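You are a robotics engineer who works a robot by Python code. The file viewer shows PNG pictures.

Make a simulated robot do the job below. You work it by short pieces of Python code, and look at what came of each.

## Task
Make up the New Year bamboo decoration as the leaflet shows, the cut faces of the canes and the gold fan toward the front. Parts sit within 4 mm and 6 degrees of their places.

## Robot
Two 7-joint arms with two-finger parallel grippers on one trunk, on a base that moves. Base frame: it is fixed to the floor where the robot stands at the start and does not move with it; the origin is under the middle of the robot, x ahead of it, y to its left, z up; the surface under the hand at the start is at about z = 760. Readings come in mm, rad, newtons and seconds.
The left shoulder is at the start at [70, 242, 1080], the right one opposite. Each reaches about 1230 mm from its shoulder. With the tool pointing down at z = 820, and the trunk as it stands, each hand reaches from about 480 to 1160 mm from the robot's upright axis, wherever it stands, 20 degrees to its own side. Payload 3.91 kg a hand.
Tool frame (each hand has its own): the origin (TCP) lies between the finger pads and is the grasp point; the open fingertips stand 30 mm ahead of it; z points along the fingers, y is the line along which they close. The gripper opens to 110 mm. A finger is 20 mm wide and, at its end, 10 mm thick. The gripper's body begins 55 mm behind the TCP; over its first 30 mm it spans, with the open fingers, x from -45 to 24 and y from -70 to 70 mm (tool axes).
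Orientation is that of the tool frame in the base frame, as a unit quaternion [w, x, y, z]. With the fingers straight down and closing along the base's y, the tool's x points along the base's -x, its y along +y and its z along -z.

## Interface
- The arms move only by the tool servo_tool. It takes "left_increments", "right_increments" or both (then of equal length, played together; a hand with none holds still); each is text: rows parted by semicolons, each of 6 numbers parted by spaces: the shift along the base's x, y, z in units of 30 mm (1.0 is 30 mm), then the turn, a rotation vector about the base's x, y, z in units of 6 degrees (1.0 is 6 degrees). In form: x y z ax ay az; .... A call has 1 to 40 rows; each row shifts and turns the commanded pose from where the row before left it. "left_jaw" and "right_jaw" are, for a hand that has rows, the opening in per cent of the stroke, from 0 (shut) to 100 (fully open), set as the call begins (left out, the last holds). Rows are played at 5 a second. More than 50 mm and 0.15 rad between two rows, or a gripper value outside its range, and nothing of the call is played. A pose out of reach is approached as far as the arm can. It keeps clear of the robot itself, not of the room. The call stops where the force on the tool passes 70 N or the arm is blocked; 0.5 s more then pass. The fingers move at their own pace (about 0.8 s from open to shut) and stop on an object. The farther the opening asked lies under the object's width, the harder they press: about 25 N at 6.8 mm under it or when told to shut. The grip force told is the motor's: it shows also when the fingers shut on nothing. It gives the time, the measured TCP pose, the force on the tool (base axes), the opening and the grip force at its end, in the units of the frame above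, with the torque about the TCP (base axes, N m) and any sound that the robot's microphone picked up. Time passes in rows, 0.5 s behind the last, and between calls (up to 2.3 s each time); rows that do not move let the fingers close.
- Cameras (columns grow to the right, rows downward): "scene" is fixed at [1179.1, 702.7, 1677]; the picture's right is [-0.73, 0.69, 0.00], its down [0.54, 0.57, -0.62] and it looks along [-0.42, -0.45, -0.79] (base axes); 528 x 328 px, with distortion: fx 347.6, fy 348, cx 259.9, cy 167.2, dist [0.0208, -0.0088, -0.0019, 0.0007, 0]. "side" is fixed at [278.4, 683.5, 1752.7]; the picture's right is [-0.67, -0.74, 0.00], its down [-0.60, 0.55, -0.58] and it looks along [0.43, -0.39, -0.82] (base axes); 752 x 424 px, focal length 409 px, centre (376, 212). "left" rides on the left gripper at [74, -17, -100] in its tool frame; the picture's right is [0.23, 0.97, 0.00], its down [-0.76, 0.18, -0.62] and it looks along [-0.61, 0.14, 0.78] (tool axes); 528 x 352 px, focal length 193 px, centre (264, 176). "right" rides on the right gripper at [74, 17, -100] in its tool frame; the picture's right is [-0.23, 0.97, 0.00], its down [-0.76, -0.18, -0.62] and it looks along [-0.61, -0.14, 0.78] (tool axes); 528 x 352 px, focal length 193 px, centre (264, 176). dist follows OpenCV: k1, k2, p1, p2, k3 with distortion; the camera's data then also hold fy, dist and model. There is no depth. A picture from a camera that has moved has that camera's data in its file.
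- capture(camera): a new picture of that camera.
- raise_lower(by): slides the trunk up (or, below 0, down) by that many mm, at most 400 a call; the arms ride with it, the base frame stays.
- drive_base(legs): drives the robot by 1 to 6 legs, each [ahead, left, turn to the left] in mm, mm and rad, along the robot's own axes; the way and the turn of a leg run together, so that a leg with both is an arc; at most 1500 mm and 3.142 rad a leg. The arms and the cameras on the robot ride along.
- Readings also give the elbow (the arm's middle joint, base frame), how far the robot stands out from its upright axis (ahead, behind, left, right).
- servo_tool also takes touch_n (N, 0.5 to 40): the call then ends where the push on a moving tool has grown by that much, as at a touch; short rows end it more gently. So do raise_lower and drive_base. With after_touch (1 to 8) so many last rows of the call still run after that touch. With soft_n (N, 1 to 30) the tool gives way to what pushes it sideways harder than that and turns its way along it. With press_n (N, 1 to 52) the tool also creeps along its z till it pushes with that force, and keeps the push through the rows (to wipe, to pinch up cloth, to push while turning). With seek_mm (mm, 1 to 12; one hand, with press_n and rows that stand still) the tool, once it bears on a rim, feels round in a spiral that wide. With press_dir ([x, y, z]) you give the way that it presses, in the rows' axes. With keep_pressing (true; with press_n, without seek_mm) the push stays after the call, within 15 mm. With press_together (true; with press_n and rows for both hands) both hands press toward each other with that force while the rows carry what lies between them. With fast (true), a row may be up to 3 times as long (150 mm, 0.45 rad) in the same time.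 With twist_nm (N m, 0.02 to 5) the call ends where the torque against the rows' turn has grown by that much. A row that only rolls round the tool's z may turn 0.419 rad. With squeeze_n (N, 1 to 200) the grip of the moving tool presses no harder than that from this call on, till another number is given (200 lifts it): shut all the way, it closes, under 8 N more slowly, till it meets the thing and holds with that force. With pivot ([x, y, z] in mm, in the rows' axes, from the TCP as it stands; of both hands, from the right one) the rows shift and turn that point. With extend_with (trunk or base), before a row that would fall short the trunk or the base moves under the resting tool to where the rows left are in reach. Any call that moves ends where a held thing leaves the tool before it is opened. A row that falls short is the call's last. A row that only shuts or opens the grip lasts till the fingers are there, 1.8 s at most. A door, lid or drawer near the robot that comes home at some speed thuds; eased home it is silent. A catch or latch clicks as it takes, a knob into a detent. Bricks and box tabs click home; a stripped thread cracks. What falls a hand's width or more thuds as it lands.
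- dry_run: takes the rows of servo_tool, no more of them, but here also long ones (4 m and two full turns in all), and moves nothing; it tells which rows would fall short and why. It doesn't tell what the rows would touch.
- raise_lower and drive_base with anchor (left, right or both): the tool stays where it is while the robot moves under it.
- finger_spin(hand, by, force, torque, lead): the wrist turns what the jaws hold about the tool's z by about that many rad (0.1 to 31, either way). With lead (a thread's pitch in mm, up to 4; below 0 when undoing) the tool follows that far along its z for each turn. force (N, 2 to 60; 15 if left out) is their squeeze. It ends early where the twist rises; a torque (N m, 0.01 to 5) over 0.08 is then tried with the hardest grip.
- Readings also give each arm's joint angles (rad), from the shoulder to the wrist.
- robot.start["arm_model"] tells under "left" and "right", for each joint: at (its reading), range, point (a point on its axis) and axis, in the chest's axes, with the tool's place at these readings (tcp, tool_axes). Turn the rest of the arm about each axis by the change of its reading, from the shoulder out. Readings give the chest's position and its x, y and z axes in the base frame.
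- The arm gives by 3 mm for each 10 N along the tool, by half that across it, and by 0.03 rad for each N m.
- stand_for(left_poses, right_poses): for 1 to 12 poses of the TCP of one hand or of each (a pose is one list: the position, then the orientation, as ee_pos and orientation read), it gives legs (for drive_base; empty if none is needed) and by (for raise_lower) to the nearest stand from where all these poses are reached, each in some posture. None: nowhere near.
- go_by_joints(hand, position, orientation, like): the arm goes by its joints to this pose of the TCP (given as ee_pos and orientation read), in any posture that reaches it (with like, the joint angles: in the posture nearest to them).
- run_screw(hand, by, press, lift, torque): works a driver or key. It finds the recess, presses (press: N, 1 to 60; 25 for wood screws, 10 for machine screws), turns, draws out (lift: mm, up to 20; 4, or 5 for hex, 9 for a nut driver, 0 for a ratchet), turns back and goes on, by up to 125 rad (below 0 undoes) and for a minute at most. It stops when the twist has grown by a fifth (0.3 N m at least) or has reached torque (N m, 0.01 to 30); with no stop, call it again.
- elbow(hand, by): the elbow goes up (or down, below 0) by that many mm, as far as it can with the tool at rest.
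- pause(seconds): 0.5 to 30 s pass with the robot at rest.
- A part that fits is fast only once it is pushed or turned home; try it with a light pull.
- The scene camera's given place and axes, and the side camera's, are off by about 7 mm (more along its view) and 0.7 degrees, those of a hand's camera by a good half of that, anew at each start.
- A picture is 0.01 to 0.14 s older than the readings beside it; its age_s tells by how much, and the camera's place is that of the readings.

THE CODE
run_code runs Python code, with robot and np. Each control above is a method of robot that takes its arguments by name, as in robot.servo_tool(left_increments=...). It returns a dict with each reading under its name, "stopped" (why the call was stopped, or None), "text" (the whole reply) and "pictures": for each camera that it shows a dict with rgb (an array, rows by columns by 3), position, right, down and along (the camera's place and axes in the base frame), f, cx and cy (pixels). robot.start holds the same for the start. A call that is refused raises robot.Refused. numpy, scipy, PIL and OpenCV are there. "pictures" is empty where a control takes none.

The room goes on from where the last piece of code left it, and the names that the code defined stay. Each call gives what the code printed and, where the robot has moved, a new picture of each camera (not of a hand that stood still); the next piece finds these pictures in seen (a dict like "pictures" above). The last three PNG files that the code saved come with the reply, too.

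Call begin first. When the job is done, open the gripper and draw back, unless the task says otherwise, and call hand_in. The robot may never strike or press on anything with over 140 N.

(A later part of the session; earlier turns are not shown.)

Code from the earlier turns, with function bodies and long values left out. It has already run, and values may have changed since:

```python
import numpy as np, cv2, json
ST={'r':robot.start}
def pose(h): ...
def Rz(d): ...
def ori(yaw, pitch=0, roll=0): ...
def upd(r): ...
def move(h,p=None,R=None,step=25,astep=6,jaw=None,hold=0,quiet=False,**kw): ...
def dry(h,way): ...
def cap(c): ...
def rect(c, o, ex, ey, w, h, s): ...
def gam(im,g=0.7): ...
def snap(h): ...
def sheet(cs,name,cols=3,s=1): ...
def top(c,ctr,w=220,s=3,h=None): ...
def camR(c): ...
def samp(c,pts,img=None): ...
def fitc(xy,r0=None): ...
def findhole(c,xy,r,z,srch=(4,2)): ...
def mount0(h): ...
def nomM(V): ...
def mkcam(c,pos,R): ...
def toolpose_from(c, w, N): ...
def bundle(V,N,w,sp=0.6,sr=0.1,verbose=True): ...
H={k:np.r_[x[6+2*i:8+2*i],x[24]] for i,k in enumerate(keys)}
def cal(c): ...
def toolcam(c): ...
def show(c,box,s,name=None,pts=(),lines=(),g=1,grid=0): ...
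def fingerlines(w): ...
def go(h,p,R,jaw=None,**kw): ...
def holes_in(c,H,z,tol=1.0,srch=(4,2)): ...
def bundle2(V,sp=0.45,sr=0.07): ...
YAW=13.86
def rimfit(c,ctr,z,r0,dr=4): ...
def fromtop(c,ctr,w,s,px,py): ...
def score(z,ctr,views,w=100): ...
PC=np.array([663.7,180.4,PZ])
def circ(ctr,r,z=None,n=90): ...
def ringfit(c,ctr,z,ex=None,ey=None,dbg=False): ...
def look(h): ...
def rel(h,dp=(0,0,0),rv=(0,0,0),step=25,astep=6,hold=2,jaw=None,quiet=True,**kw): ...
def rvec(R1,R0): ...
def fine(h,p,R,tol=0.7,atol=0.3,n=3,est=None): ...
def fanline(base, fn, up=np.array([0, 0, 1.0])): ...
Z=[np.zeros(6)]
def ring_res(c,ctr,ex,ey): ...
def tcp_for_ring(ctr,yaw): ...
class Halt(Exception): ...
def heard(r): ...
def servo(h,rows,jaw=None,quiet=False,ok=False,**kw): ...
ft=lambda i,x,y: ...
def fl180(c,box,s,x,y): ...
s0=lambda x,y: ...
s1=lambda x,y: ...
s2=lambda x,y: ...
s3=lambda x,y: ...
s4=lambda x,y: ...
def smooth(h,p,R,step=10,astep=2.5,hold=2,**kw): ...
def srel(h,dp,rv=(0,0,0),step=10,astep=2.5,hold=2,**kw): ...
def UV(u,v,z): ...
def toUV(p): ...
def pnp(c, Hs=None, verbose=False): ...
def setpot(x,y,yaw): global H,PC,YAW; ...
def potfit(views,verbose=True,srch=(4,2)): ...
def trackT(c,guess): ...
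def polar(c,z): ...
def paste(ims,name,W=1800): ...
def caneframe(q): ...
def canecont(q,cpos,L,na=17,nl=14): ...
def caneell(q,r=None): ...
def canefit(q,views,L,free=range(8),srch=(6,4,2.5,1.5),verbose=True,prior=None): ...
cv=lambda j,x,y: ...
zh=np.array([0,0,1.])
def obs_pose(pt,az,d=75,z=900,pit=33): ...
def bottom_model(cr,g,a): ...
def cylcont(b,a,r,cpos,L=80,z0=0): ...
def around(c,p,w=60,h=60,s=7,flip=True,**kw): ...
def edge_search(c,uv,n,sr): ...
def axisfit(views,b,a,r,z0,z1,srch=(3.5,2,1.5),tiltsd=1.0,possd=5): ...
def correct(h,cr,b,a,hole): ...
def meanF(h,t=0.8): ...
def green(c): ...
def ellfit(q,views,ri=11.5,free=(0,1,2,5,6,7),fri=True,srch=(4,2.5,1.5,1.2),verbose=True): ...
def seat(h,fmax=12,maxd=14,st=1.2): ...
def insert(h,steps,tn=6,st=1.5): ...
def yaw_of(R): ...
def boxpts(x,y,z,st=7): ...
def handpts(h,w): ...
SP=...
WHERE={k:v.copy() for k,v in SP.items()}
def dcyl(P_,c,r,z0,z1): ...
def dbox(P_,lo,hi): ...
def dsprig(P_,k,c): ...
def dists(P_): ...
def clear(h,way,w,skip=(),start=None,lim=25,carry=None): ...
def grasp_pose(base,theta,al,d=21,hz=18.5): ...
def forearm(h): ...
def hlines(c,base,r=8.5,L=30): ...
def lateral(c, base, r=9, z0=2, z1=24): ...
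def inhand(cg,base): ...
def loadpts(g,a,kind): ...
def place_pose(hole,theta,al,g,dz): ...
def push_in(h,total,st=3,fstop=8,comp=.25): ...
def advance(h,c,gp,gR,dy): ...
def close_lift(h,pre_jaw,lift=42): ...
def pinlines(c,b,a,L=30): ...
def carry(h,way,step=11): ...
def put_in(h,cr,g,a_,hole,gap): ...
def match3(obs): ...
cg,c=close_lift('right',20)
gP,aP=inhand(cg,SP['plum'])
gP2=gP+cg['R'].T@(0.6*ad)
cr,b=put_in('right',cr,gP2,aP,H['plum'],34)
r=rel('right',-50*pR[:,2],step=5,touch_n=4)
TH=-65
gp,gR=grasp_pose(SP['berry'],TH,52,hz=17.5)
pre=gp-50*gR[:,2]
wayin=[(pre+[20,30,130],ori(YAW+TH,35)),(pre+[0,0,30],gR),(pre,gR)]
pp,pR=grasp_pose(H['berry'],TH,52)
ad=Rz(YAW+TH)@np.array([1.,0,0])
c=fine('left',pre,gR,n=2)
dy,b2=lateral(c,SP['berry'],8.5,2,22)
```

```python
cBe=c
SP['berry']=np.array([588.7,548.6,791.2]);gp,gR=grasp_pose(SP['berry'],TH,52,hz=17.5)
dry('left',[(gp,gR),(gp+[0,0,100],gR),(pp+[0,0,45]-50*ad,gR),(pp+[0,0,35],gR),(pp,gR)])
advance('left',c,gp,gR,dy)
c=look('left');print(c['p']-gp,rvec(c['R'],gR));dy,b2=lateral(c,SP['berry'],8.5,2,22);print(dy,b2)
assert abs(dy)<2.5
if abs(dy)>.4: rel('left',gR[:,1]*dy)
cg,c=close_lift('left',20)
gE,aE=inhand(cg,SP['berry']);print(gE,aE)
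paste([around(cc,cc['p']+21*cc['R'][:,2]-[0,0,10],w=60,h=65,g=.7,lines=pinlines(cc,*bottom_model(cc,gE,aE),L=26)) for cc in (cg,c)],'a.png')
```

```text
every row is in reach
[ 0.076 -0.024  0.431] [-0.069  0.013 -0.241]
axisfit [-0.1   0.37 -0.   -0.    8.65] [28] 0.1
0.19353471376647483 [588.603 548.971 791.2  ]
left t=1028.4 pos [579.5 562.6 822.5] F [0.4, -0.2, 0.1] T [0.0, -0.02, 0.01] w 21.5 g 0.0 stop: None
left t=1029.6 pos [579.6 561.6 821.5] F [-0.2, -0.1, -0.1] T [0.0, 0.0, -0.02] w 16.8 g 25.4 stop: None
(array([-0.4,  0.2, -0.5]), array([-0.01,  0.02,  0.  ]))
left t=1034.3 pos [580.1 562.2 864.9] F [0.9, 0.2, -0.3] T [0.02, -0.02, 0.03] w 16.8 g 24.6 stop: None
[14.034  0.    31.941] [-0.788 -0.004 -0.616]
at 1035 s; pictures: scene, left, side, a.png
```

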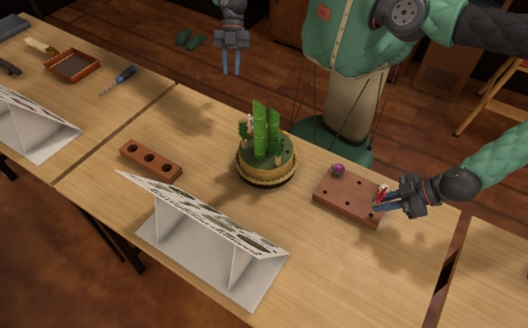

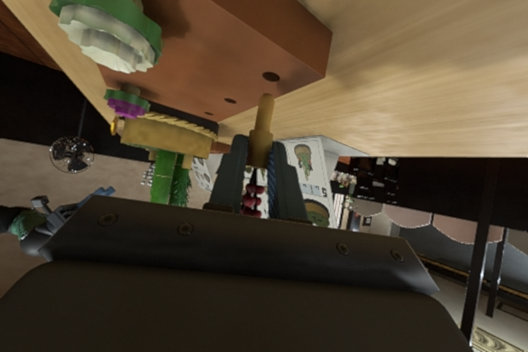

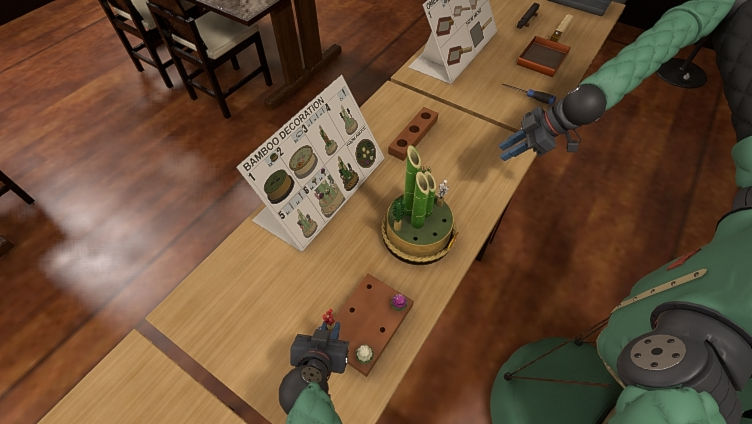

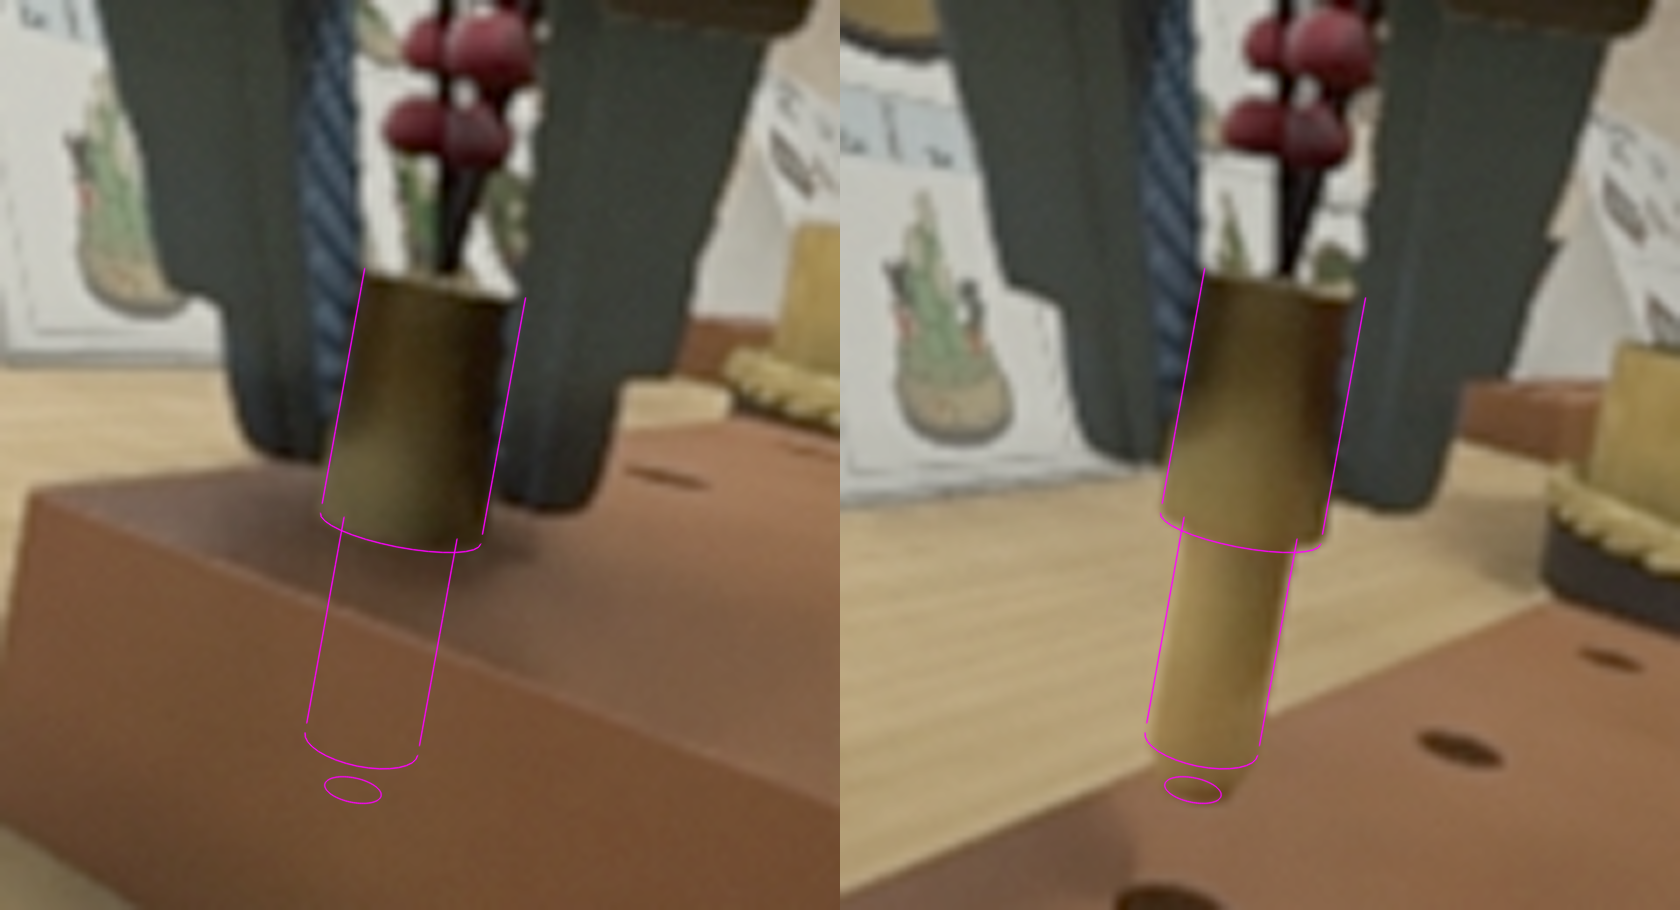

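```python
import inspect
print(pose('left'), gE, aE, TH, WHERE)
```

```text
(array([580.1, 562.3, 864.9]), array([[-0.386,  0.781,  0.49 ],
       [ 0.48 ,  0.624, -0.616],
       [-0.788, -0.003, -0.616]])) [14.034  0.    31.941] [-0.788 -0.004 -0.616] -65 {'pineA': array([709.688, 126.688, 843.84 ]), 'pineB': array([679.492, 249.214, 843.84 ]), 'berry': array([588.7, 548.4, 790.7]), 'plum': array([655.936, 110.353, 843.84 ]), 'pcab': array([537.5, 381.6, 789.6]), 'wcab': array([501.5, 526.7, 789.6])}
at 1035 s; pictures: none, as the robot has not moved
```

```python
WHERE['berry']=None
pp,pR=place_pose(H['berry'],TH,52,gE,34); ad=Rz(YAW+TH)@np.array([1.,0,0])
p0,R0=pose('left')
way=[(p0+[0,0,60],gR),(pp+[0,0,14]-50*ad,pR),(pp+[0,0,5],pR),(pp,pR)]
print(way)
print(clear('left',way,17,start=pose('left'),carry=loadpts(gE,aE,'sprig')))
print(dry('left',way))
```

```text
[(array([580.1, 562.3, 924.9]), array([[-0.386,  0.779,  0.494],
       [ 0.479,  0.627, -0.614],
       [-0.788,  0.   , -0.616]])), (array([582.522, 290.541, 922.565]), array([[-0.386,  0.779,  0.494],
       [ 0.479,  0.627, -0.614],
       [-0.788,  0.   , -0.616]])), (array([613.884, 251.599, 913.565]), array([[-0.386,  0.779,  0.494],
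       [ 0.479,  0.627, -0.614],
       [-0.788,  0.   , -0.616]])), (array([613.884, 251.599, 908.565]), array([[-0.386,  0.779,  0.494],
       [ 0.479,  0.627, -0.614],
       [-0.788,  0.   , -0.616]]))]
{('load', 'pot'): 8.0, ('finger', 'pineB'): 11.8, ('load', 'caneM'): 14.0, ('load', 'pineB'): 16.6, ('load', 'rack'): 18.6, ('finger', 'caneM'): 19.5}
every row is in reach
None
at 1035 s; pictures: scene, side
```

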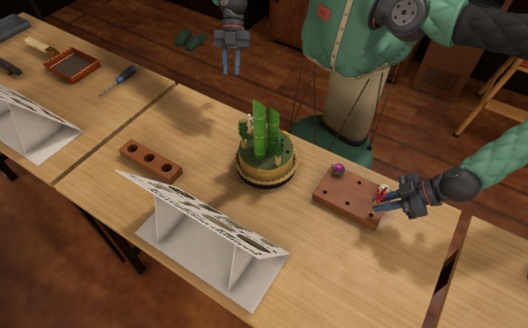

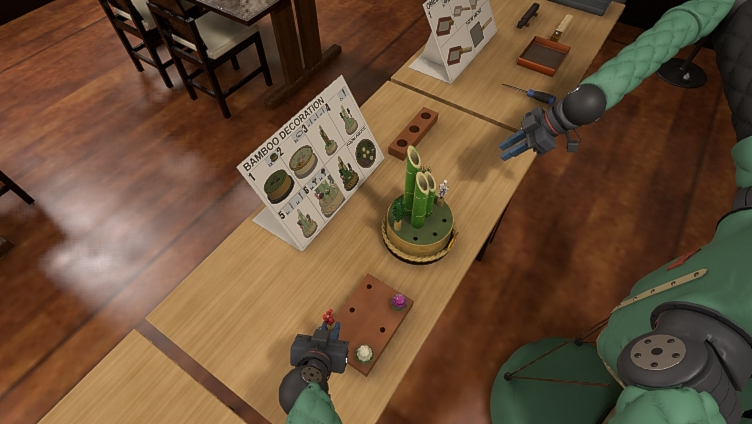

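```python
carry('left',way)
cr=fine('left',pp,pR,est=pnp,n=2)
b,a=bottom_model(cr,gE,aE);print(b,a,H['berry'])
paste([around(cr,b,60,60,7,lines=pinlines(cr,b,a)+[circ(H['berry'],6)]),around(cr,b,60,60,7)],'a.png')
```

```text
[578.8, 561.5, 924.3] 16.8 [0.674, 1.859, -0.92, 2.068, 2.519, -0.646, -1.161] {}
[581.8, 292.9, 920.2] 16.8 [0.318, 1.37, -0.335, 2.407, 1.431, -0.796, -0.007] {}
[614.9, 251.9, 912.8] 16.8 [0.466, 1.166, -0.436, 2.368, 1.302, -0.962, 0.061] {}
[614.5, 251.8, 909.4] 16.8 [0.457, 1.168, -0.438, 2.37, 1.295, -0.955, 0.061] {}
fine left at [613.8 251.6 909. ] err [ 0.11  0.01 -0.41] [-0.03 -0.12 -0.09] it 1
[624.104 238.747 878.222] [-0.001 -0.002  1.   ] [624.255 238.728 843.84 ]
at 1048 s; pictures: scene, left, side, a.png
```

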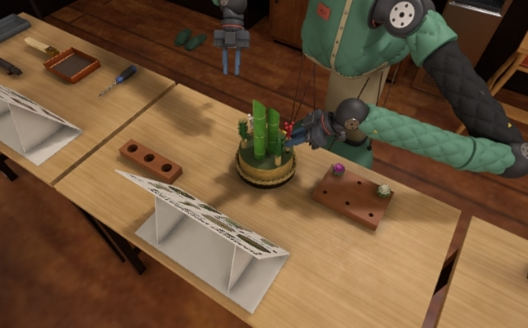

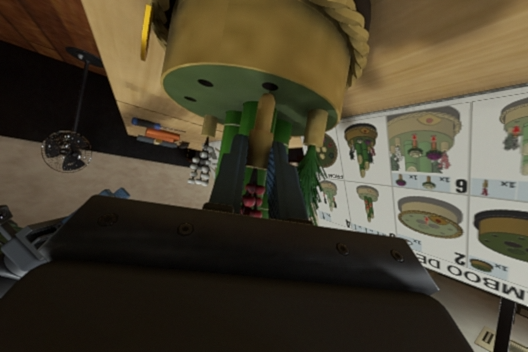

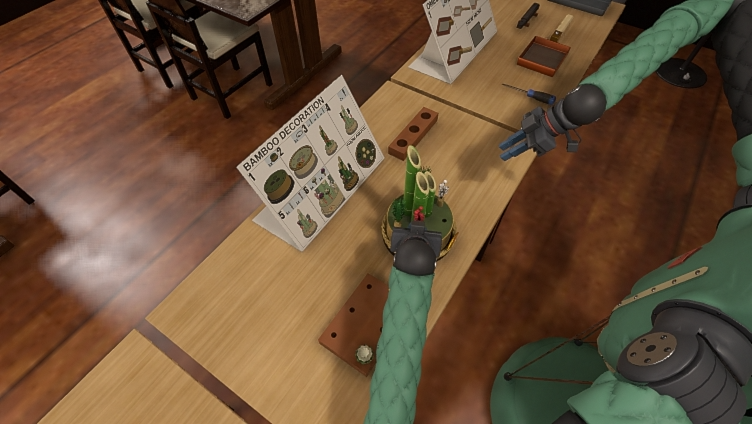

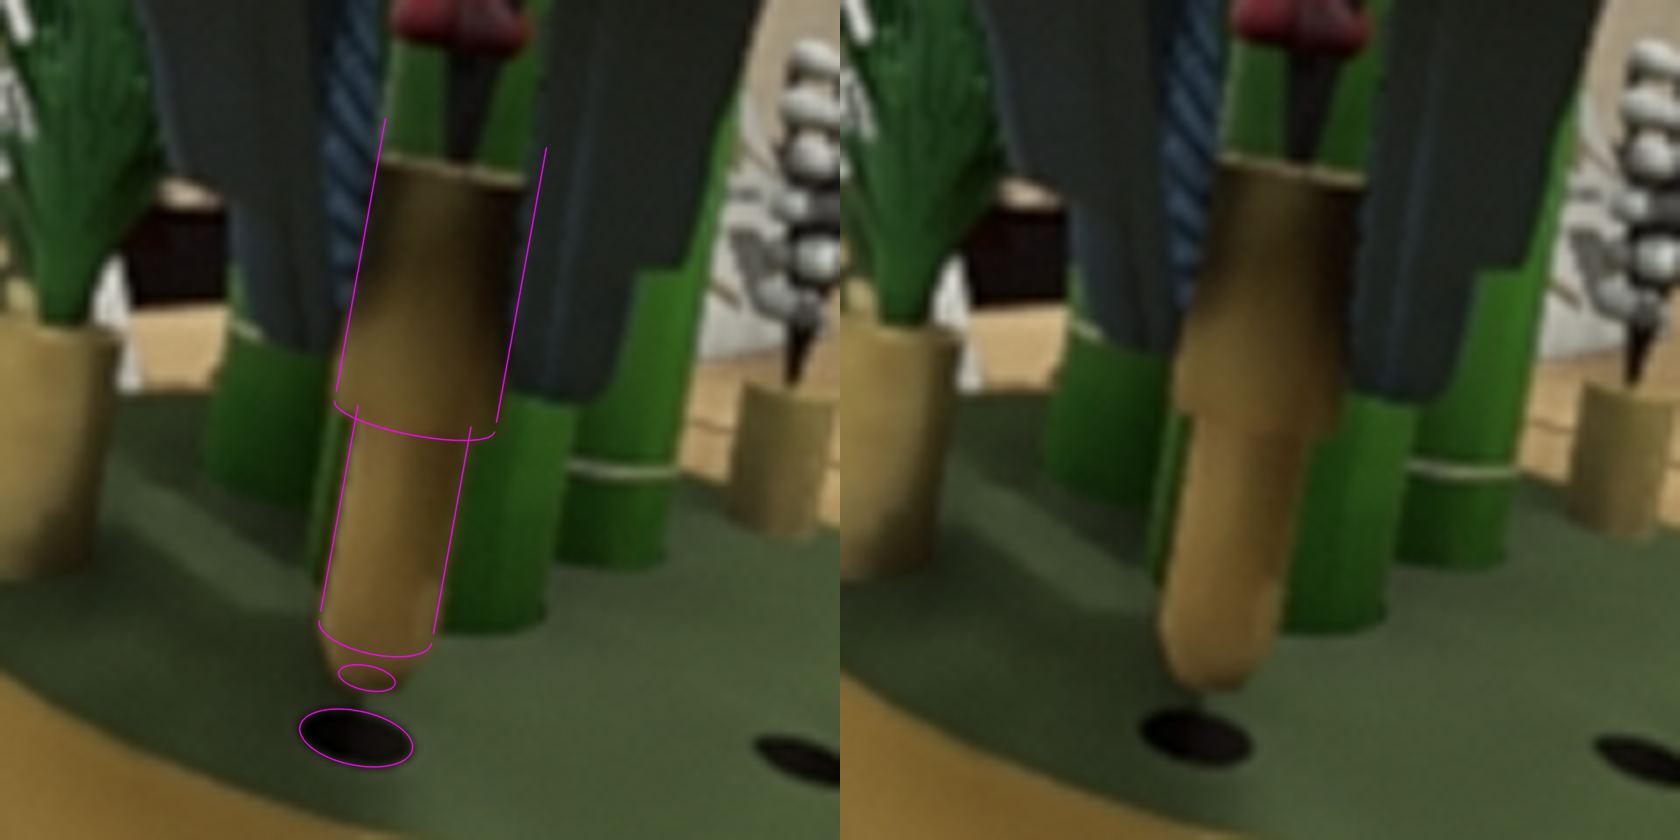

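```python
cr,b=put_in('left',cr,gE,aE,H['berry'],34)
b,a=bottom_model(cr,gE,aE)
paste([around(cr,b,60,60,7,lines=pinlines(cr,b,a)+[circ(H['berry'],8.5)]),around(cr,b,60,60,7)],'a.png')
```

```text
correct [ 0.19  0.05 -0.02] [-0.13  0.08  0.  ]
tip error [-0.27 -0.03] base z 878.5
   3.5 [614.0, 251.2, 907.5] [ 1.1  0.4 -0.2] [0.02 0.   0.02]
   7.0 [616.1, 252.2, 904.8] [-0.1  0.6 -0.3] [-0.01  0.01  0.  ]
   10.5 [614.1, 252.4, 899.9] [ 0.  -0.6  0.2] [ 0.02 -0.02 -0.01]
   14.0 [615.3, 253.0, 895.0] [ 0.4 -0.2  0.1] [ 0.02  0.01 -0.02]
   17.5 [614.4, 251.5, 892.2] [ 1.  -0.3 -1.1] [ 0.01 -0.01  0.  ]
   21.0 [614.6, 251.8, 888.2] [ 0.  -0.2 -0.7] [-0.03 -0.02  0.05]
   24.5 [615.1, 252.0, 884.6] [-0.3  0.  -0.4] [ 0.03  0.01 -0.01]
   28.0 [613.3, 251.2, 880.2] [-0.4  1.  -0.8] [-0.02  0.01 -0.01]
   31.5 [613.7, 251.2, 878.6] [-0.1 -0.7  0.4] [-0.04 -0.01  0.  ]
   32.2 [614.0, 251.3, 878.0] [-0.8 -0.1  0.3] [ 0.01 -0.02 -0.01]
   1.2 [613.8, 251.9, 876.4] [0.  0.6 0.3] [-0.02  0.01 -0.02]
   2.4 [614.8, 251.9, 875.3] [ 0.4  0.1 -0.1] [ 0.01  0.02 -0.02]
   3.6 [614.9, 252.0, 875.2] [-1.  -0.1  3. ] [-0.04 -0.04  0.  ]
   4.8 [614.9, 252.0, 875.2] [-0.6  0.2  5.2] [-0.04 -0.08 -0.02]
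   6.0 [614.8, 252.1, 875.1] [-0.5  0.2 10.9] [-0.08 -0.04 -0.01]
  unloaded [-0.8 -1.1  1.8] [-0.01  0.01 -0.02]
True [624.89  238.784 844.615] [-0.002 -0.     1.   ]
at 1075 s; pictures: scene, left, side, a.png
```

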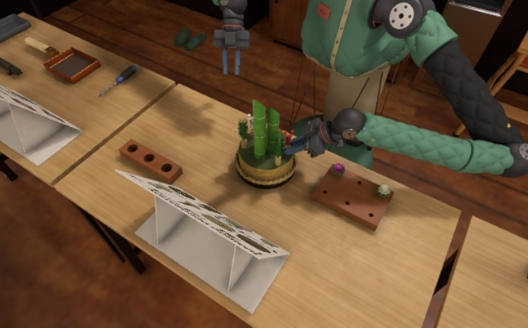

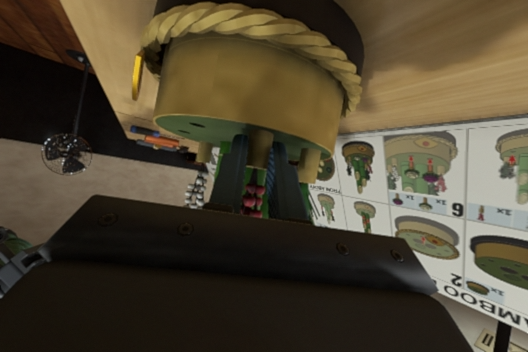

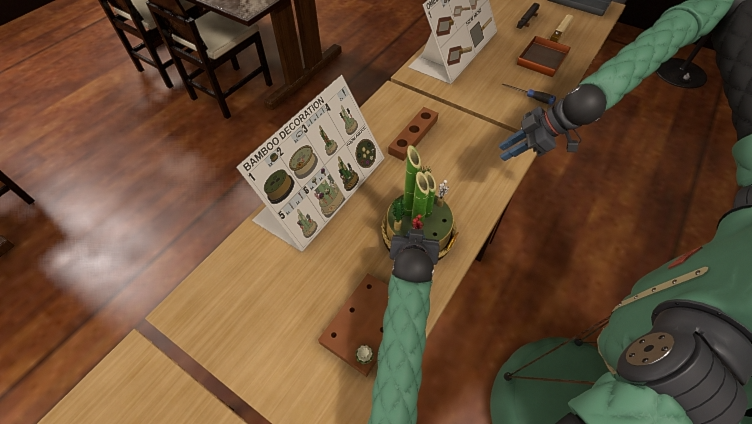

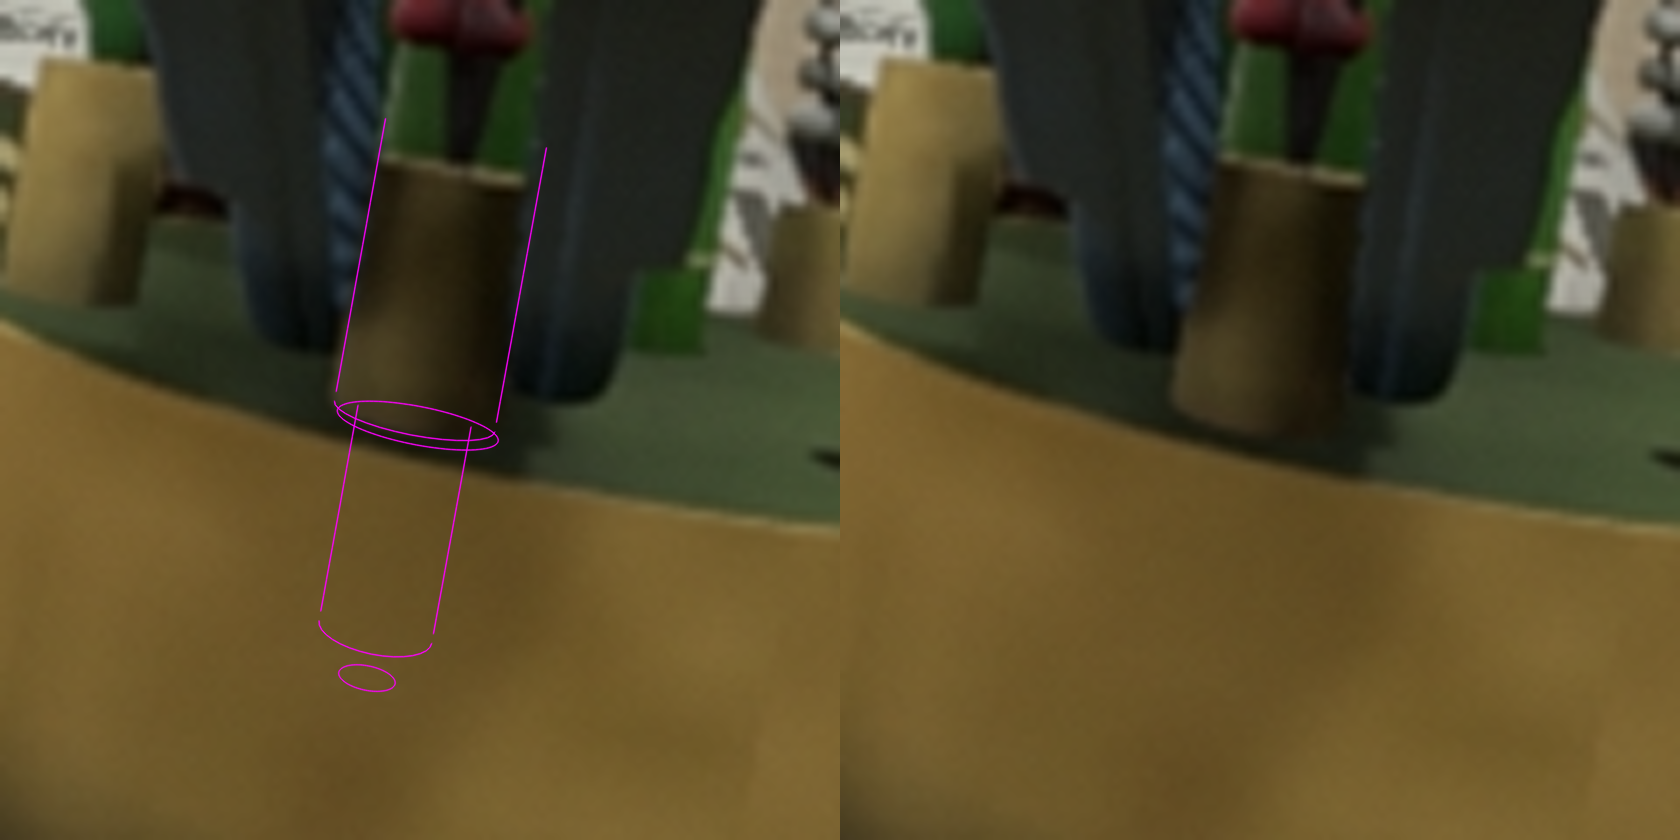

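```python
servo('left',Z*3,jaw=24);print(meanF('left'))
r=rel('left',-50*pR[:,2],step=5,touch_n=4);print(r['stopped'])
WHERE['berry']=H['berry'].copy()
c=pnp(look('left'))
paste([around(c,H['berry']+[0,0,30],70,70,6,lines=hlines(c,H['berry'],8.5,30)),around(c,H['berry']+[0,0,30],70,70,6)],'a.png')
```

```text
left t=1076.8 pos [614.7 251.5 873.7] F [1.1, -1.0, -0.5] T [0.02, 0.02, 0.01] w 26.4 g 0.0 stop: None
(array([ 0.4, -0.5,  0.4]), array([-0.03,  0.01,  0.  ]))
None
at 1081 s; pictures: scene, left, side, a.png
```

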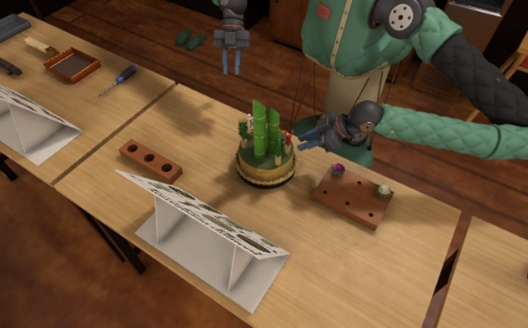

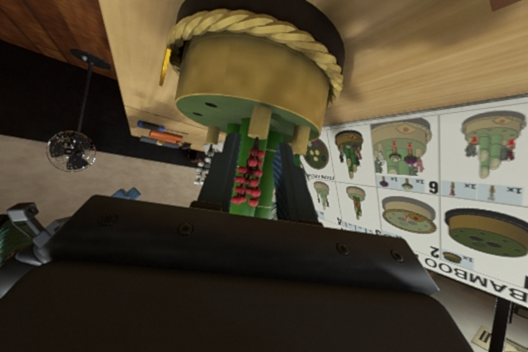

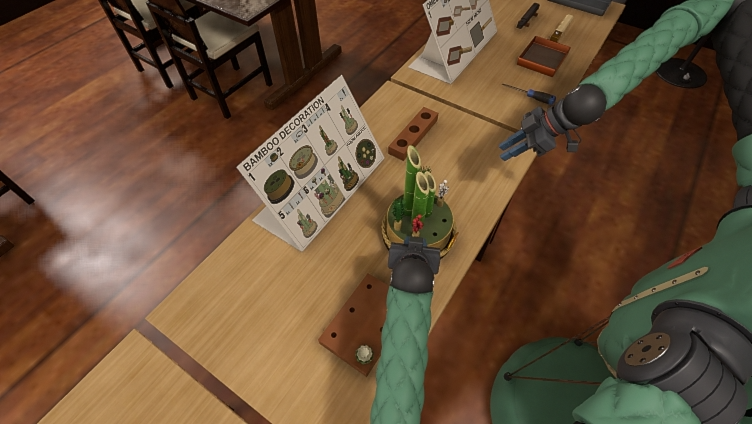

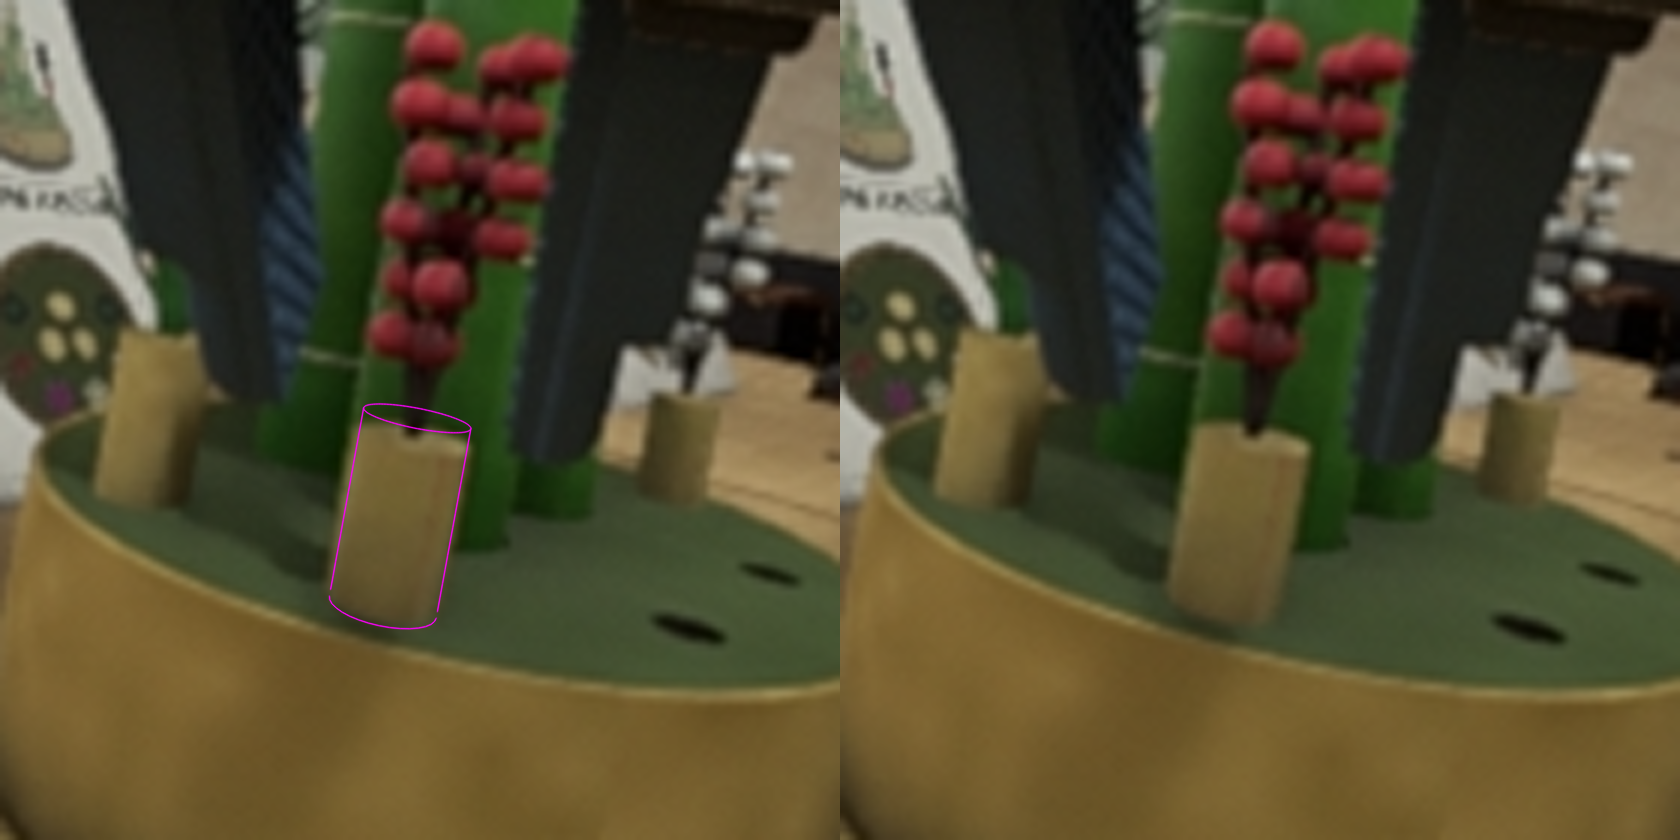

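```python
print({k:(toUV(v)-toUV(PC if len(PC)==3 else np.r_[PC,0]))[:2].round(1) for k,v in H.items()})
import copy
W0=dict(WHERE)
def test(name,other,w,hz,d):
    WHERE.update(W0);WHERE[name]=None
    if other: WHERE[other]=H[other].copy()
    for al in (30,40,50):
        for th in (-55,-45,-35,-25,-10):
            p,R=grasp_pose(H[name],th,al,d=d,hz=hz)
            cl=clear('left',[(p,R)],w,lim=20)
            print(name,al,th,list(cl.items())[:5])
    WHERE.update(W0)
test('wcab',None,48,17,21)
test('pcab','wcab',48,17,21)
print(robot.start['arm_model']['left'])
```

```text
{'T': array([36.2, -0.1]), 'S': array([ -3.9, -21.6]), 'M': array([-3.9, 21.4]), 'pineR': array([ 32.1, -63.2]), 'plum': array([-24. , -66.2]), 'wcab': array([-60.1, -26.1]), 'pcab': array([-60.1,  26. ]), 'berry': array([-24. ,  66.1]), 'pineL': array([32.1, 63. ])}
wcab 30 -55 [(('body', 'caneM'), -13.7), (('body', 'berry'), -5.5), (('finger', 'caneS'), 4.1), (('finger', 'pot'), 4.2), (('body', 'caneS'), 10.5)]
wcab 30 -45 [(('body', 'caneM'), -10.9), (('body', 'berry'), 2.7), (('finger', 'pot'), 4.2), (('finger', 'caneS'), 8.0), (('finger', 'caneM'), 18.5)]
wcab 30 -35 [(('body', 'caneM'), 0.8), (('finger', 'pot'), 4.2), (('body', 'berry'), 8.2), (('finger', 'caneS'), 13.3)]
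wcab 30 -25 [(('finger', 'pot'), 4.2), (('body', 'berry'), 10.9), (('body', 'caneM'), 13.0), (('finger', 'caneS'), 18.8)]
wcab 30 -10 [(('finger', 'pot'), 4.2), (('body', 'berry'), 15.7), (('finger', 'plum'), 18.7)]
wcab 40 -55 [(('body', 'caneM'), -8.7), (('body', 'berry'), -5.6), (('finger', 'pot'), 3.7), (('finger', 'caneS'), 3.9), (('finger', 'caneM'), 17.8)]
wcab 40 -45 [(('body', 'berry'), 2.8), (('finger', 'pot'), 3.7), (('body', 'caneM'), 3.7), (('finger', 'caneS'), 7.7), (('finger', 'caneM'), 19.4)]
wcab 40 -35 [(('finger', 'pot'), 3.7), (('body', 'berry'), 8.4), (('finger', 'caneS'), 13.0), (('body', 'caneM'), 16.1)]
wcab 40 -25 [(('finger', 'pot'), 3.7), (('body', 'berry'), 12.6), (('finger', 'caneS'), 18.5)]
wcab 40 -10 [(('finger', 'pot'), 3.7), (('finger', 'plum'), 18.5)]
wcab 50 -55 [(('body', 'berry'), -5.6), (('finger', 'pot'), 3.6), (('finger', 'caneS'), 4.0), (('body', 'caneM'), 5.8), (('finger', 'caneM'), 17.8)]
wcab 50 -45 [(('body', 'berry'), 2.7), (('finger', 'pot'), 3.6), (('finger', 'caneS'), 7.8), (('body', 'caneM'), 18.5)]
wcab 50 -35 [(('finger', 'pot'), 3.6), (('body', 'berry'), 8.9), (('finger', 'caneS'), 13.1)]
wcab 50 -25 [(('finger', 'pot'), 3.6), (('finger', 'caneS'), 18.7), (('body', 'berry'), 18.9)]
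wcab 50 -10 [(('finger', 'pot'), 3.6), (('finger', 'plum'), 17.2)]
pcab 30 -55 [(('body', 'berry'), -6.2), (('finger', 'berry'), -4.0), (('finger', 'pot'), 4.2), (('finger', 'caneM'), 7.6), (('finger', 'wcab'), 7.6)]
pcab 30 -45 [(('finger', 'berry'), -2.7), (('body', 'berry'), -2.3), (('finger', 'wcab'), 1.9), (('finger', 'pot'), 4.2), (('finger', 'caneM'), 12.9)]
pcab 30 -35 [(('finger', 'wcab'), -3.1), (('finger', 'berry'), -1.2), (('body', 'berry'), 1.1), (('finger', 'pot'), 4.2), (('finger', 'caneM'), 18.5)]
pcab 30 -25 [(('finger', 'wcab'), -6.1), (('finger', 'berry'), 3.1), (('body', 'berry'), 3.9), (('finger', 'pot'), 4.2)]
pcab 30 -10 [(('finger', 'wcab'), -4.7), (('finger', 'pot'), 4.2), (('finger', 'berry'), 9.2), (('body', 'berry'), 11.2)]
pcab 40 -55 [(('finger', 'berry'), -4.0), (('body', 'berry'), -3.6), (('finger', 'pot'), 3.7), (('finger', 'wcab'), 7.3), (('finger', 'caneM'), 7.4)]
pcab 40 -45 [(('finger', 'berry'), -2.6), (('body', 'berry'), -0.4), (('finger', 'wcab'), 1.6), (('finger', 'pot'), 3.7), (('finger', 'caneM'), 12.6)]
pcab 40 -35 [(('finger', 'wcab'), -3.4), (('finger', 'berry'), 0.7), (('finger', 'pot'), 3.7), (('body', 'berry'), 5.2), (('finger', 'caneM'), 18.2)]
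pcab 40 -25 [(('finger', 'wcab'), -6.2), (('finger', 'pot'), 3.7), (('finger', 'berry'), 4.7), (('body', 'berry'), 13.0)]
pcab 40 -10 [(('finger', 'wcab'), -4.7), (('finger', 'pot'), 3.7), (('finger', 'berry'), 10.0)]
pcab 50 -55 [(('finger', 'berry'), -3.9), (('body', 'berry'), 0.3), (('finger', 'pot'), 3.6), (('finger', 'wcab'), 7.4), (('finger', 'caneM'), 7.5)]
pcab 50 -45 [(('finger', 'berry'), -1.8), (('finger', 'wcab'), 1.7), (('finger', 'pot'), 3.6), (('body', 'berry'), 8.6), (('finger', 'caneM'), 12.7)]
pcab 50 -35 [(('finger', 'wcab'), -3.3), (('finger', 'berry'), 3.0), (('finger', 'pot'), 3.6), (('body', 'berry'), 18.0), (('finger', 'caneM'), 18.3)]
pcab 50 -25 [(('finger', 'wcab'), -6.2), (('finger', 'pot'), 3.6), (('finger', 'berry'), 5.7)]
pcab 50 -10 [(('finger', 'wcab'), -4.6), (('finger', 'pot'), 3.6), (('finger', 'berry'), 10.2)]
{'at': [0.10664, 1.76191, 0.10315, 2.02353, 1.82876, -1.66888, 0.46496], 'range': [[-1.15192, 2.96706], [-0.40143, 2.56563], [-2.56563, 2.56563], [0.03491, 2.51327], [-2.86234, 2.86234], [-2.00713, 2.00713], [-3.00197, 3.00197]], 'point': [[61.2, 151.7, 1.8], [61.2, 238.3, 2.2], [57.7, 397.5, 33.4], [85.7, 768.1, 114.3], [242.6, 729.0, 141.5], [544.0, 577.2, 178.3], [544.8, 577.6, 123.3]], 'axis': [[0.0, -1.0, -0.0039], [0.9934, -0.0004, 0.1145], [0.0218, -0.981, -0.1926], [0.2142, 0.1927, -0.9576], [-0.8877, 0.4474, -0.1085], [-0.4487, -0.8936, -0.0138], [-0.0156, -0.0076, 0.9998]], 'slides': [False, False, False, False, False, False, False], 'tcp': [546.9, 578.6, -11.7], 'tool_axes': [[-0.9999, 0.0006, -0.0156], [0.0004, 1.0, 0.0076], [0.0156, 0.0076, -0.9998]]}
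at 1081 s; pictures: none, as the robot has not moved
```

```python
TH=-20;AL=48
wb=np.array([501.5,526.7,790.7])
gp,gR=grasp_pose(wb,TH,AL,d=21,hz=25)
p0,R0=pose('left')
way=[(p0+[-10,40,50],R0),(gp-45*gR[:,2]+[0,0,90],gR),(gp-45*gR[:,2],gR)]
print(clear('left',way,30,start=pose('left')))
print(dry('left',way))
pp,pR=place_pose(H['wcab'],TH,AL,gR.T@(wb-gp),34)
print(dry('left',way+[(gp,gR),(gp+[0,0,110],gR),(pp+[-30,0,10],pR),(pp,pR),(pp-[0,0,34],pR),(pp-[0,0,34]-50*pR[:,2],pR)]))
```

```text
{('finger', 'berry'): 12.5, ('finger', 'wcab'): 15.6}
left hand would fall short: row 4, 5 (row 4: joint 4 at its end (1 is at the shoulder); short by 39.0 mm and 0.14 rad; another posture of the arm reaches the last pose; with extend_with the robot looks for a place from which the rows are in reach)
None
left hand would fall short: row 4, 5, 9, 10, 11, 12, 13, 14, 15 (row 4: joint 4 at its end (1 is at the shoulder); short by 39.0 mm and 0.14 rad; the last pose is in reach with the trunk moved by 150.0 mm; with extend_with the robot looks for a place from which the rows are in reach)
None
at 1081 s; pictures: scene, side
```

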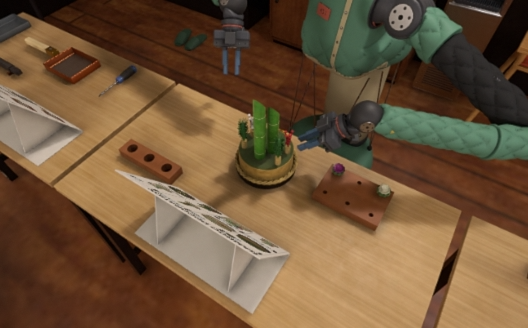

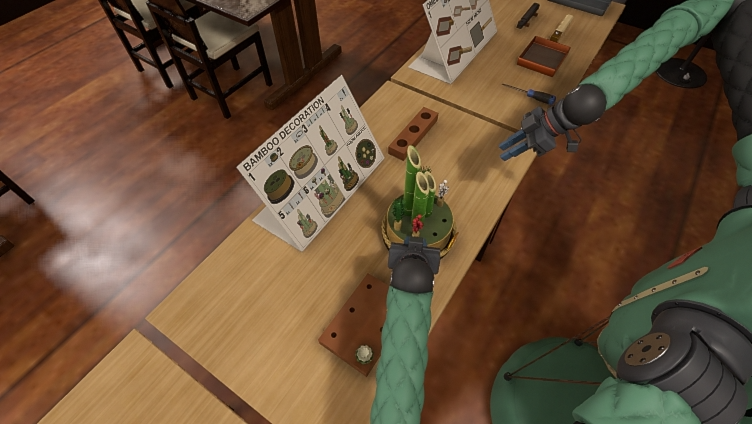

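```python
print({k:ST['r'][k] for k in ST['r'] if 'chest' in k})
smooth('left',p0+[-10,40,20],R0,step=10,hold=1)
r=robot.raise_lower(by=170);print(r['text'])
servo('left',Z*2)
p0,R0=pose('left')
way=[(gp-45*gR[:,2]+[0,0,120],gR),(gp-45*gR[:,2],gR)]
print(clear('left',way,30,start=pose('left')))
print(dry('left',way+[(gp,gR),(gp+[0,0,110],gR),(pp+[-30,0,10],pR),(pp,pR),(pp-[0,0,34],pR),(pp-[0,0,34]-50*pR[:,2],pR)]))
```

```text
{'chest position': [7.4, 1.2, 1083.0], 'chest axes': [[1.0, 0.0, -0.0067], [0.0, 1.0, -0.0015], [0.0067, 0.0015, 1.0]]}
time_s: 1085.4
left_ee_pos: [581.3, 322.4, 1095.2]
left_orientation: [0.395, 0.387, 0.811, -0.191]
left_force: [0.0, -0.1, -0.1]
left_torque: [0.0, 0.02, 0.03]
left_width: 26.4
left_gripper_force: 0.1
left_joint angles: [0.236, 1.499, -0.286, 2.384, 1.562, -0.679, -0.096]
left_elbow: [116.4, 780.1, 1213.0]
right_ee_pos: [591.1, -58.9, 1169.0]
right_orientation: [0.319, -0.336, 0.878, 0.123]
right_force: [0.0, -0.5, -0.4]
right_torque: [0.0, 0.01, -0.03]
right_width: 26.2
right_gripper_force: 0.1
right_joint angles: [1.993, 0.869, -1.857, 2.419, -1.948, 0.937, -2.138]
right_elbow: [421.0, -632.3, 1395.4]
trunk travel left (down, up): [-699.0, 241.0]
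robot x, y, heading: [-0.0, -0.9, 0.006]
stands out: [627.0, 270.0, 871.0, 717.0]
chest position: [8.2, 2.2, 1252.1]
chest axes: [[1.0, 0.0, -0.0067], [0.0, 1.0, -0.0018], [0.0067, 0.0018, 1.0]]
left t=1085.9 pos [ 579.7  323.  1096.7] F [-0.6, 0.2, -0.2] T [0.04, -0.02, -0.03] w 26.4 g 0.1 stop: None
{('finger', 'wcab'): 15.6}
left hand would fall short: row 10, 11, 12 (row 10: joint 4 at its end (1 is at the shoulder); short by 59.0 mm and 0.0 rad; another posture of the arm reaches the last pose; with extend_with the robot looks for a place from which the rows are in reach)
None
at 1086 s; pictures: scene, right, left, side
```

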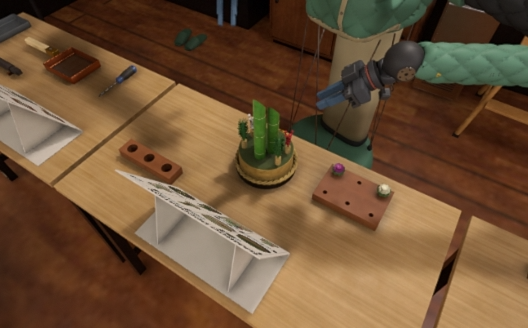

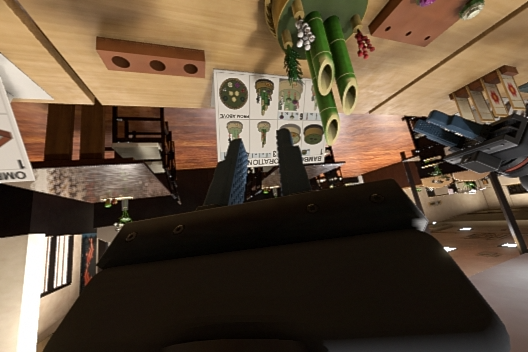

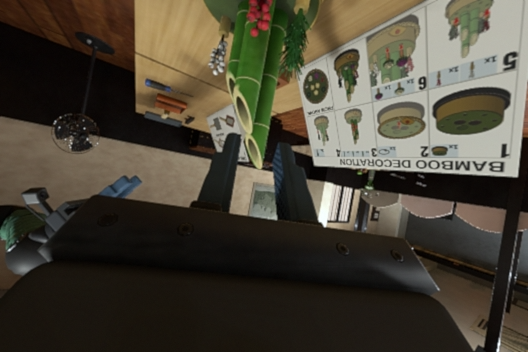

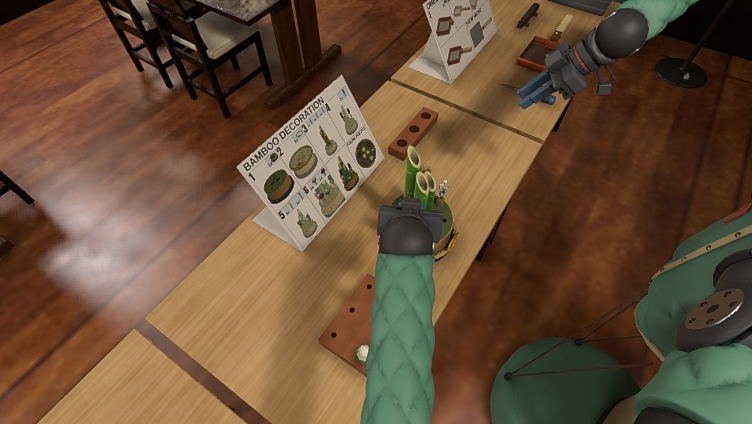

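```python
r=robot.raise_lower(by=130);print(r['stopped'],r['robot x, y, heading'],r['chest position'])
servo('left',Z*2)
way=[(gp-55*gR[:,2]+[0,0,120],gR),(gp-55*gR[:,2],gR)]
print(clear('left',way,44,start=pose('left')))
print(dry('left',way+[(gp,gR),(gp+[0,0,110],gR),(pp+[-30,0,10],pR),(pp,pR),(pp-[0,0,34],pR),(pp-[0,0,34]-50*pR[:,2],pR)]))
```

```text
None [-0.0, -0.9, 0.006] [7.7, 1.6, 1381.9]
left t=1088.8 pos [ 579.5  323.4 1226.7] F [-0.8, -0.9, 0.1] T [0.0, 0.02, -0.01] w 26.4 g 0.0 stop: None
{}
every row is in reach
None
at 1089 s; pictures: scene, right, left, side
```

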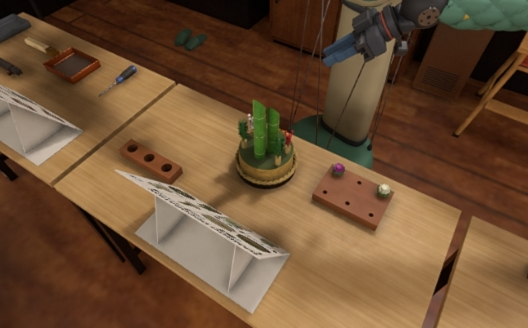

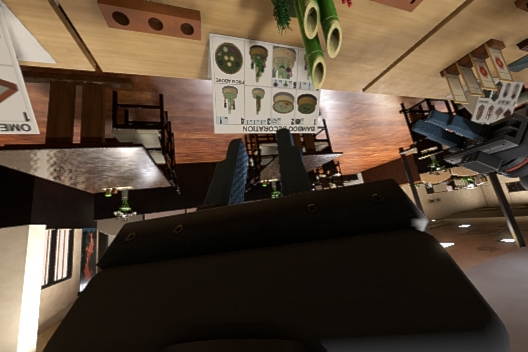

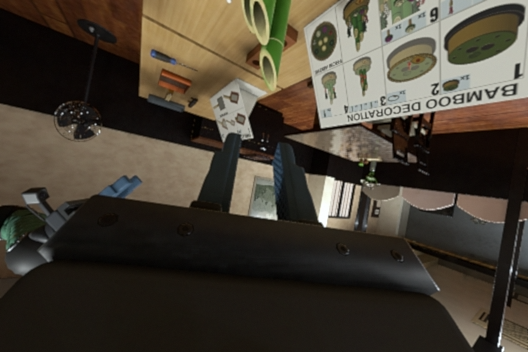

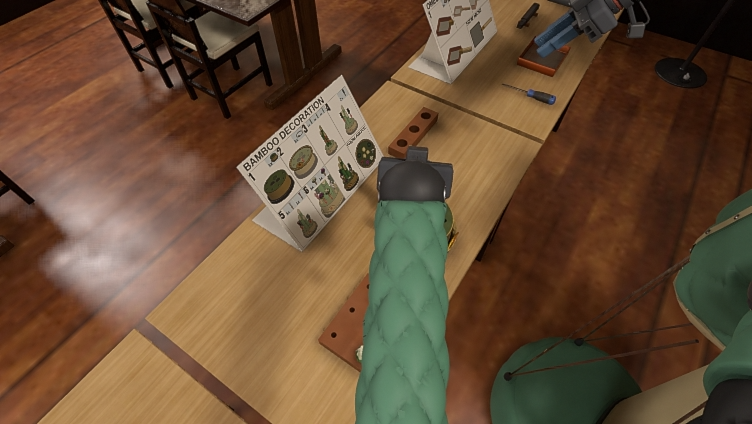

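```python
smooth('left',*way[0],step=16,hold=1);servo('left',Z*1,jaw=55)
cA=go('left',way[1][0]+[0,0,45],gR,step=12)
cB=go('left',way[1][0],gR,step=10)
def cablines(c,b,a=zh):
    L=[]
    for r_,z0,z1 in ((8.5,0,10),(20.5,10,19),(17,19,27),(10,27,34)):
        L+=list(cylcont(np.array(b)+z0*a,a,r_,c['position'],z1-z0))
    return L
paste([around(cA,wb+[0,0,18],45,45,10),around(cB,wb+[0,0,18],45,45,10,lines=cablines(cB,wb))],'a.png')
paste([around(cB,wb+[0,0,18],45,45,14)],'b.png')
```

```text
left t=1095.0 pos [445.9 531.3 985.3] F [-0.2, 0.0, 0.4] T [0.02, 0.0, -0.01] w 60.6 g 0.0 stop: None
left [444.7 531.8 910.8] err [-0.6 -0.9 -0.8] F [0.1, 0.4, 0.2] None [ 0.86  1.7  -1.82  2.26 -0.45 -0.52  1.84]
left [445.1 533.  866.4] err [-0.2  0.3 -0.2] F [0.2, 0.2, 0.8] None [ 0.84  1.62 -1.86  2.19 -0.57 -0.56  1.96]
at 1100 s; pictures: scene, left, side, a.png, b.png
```

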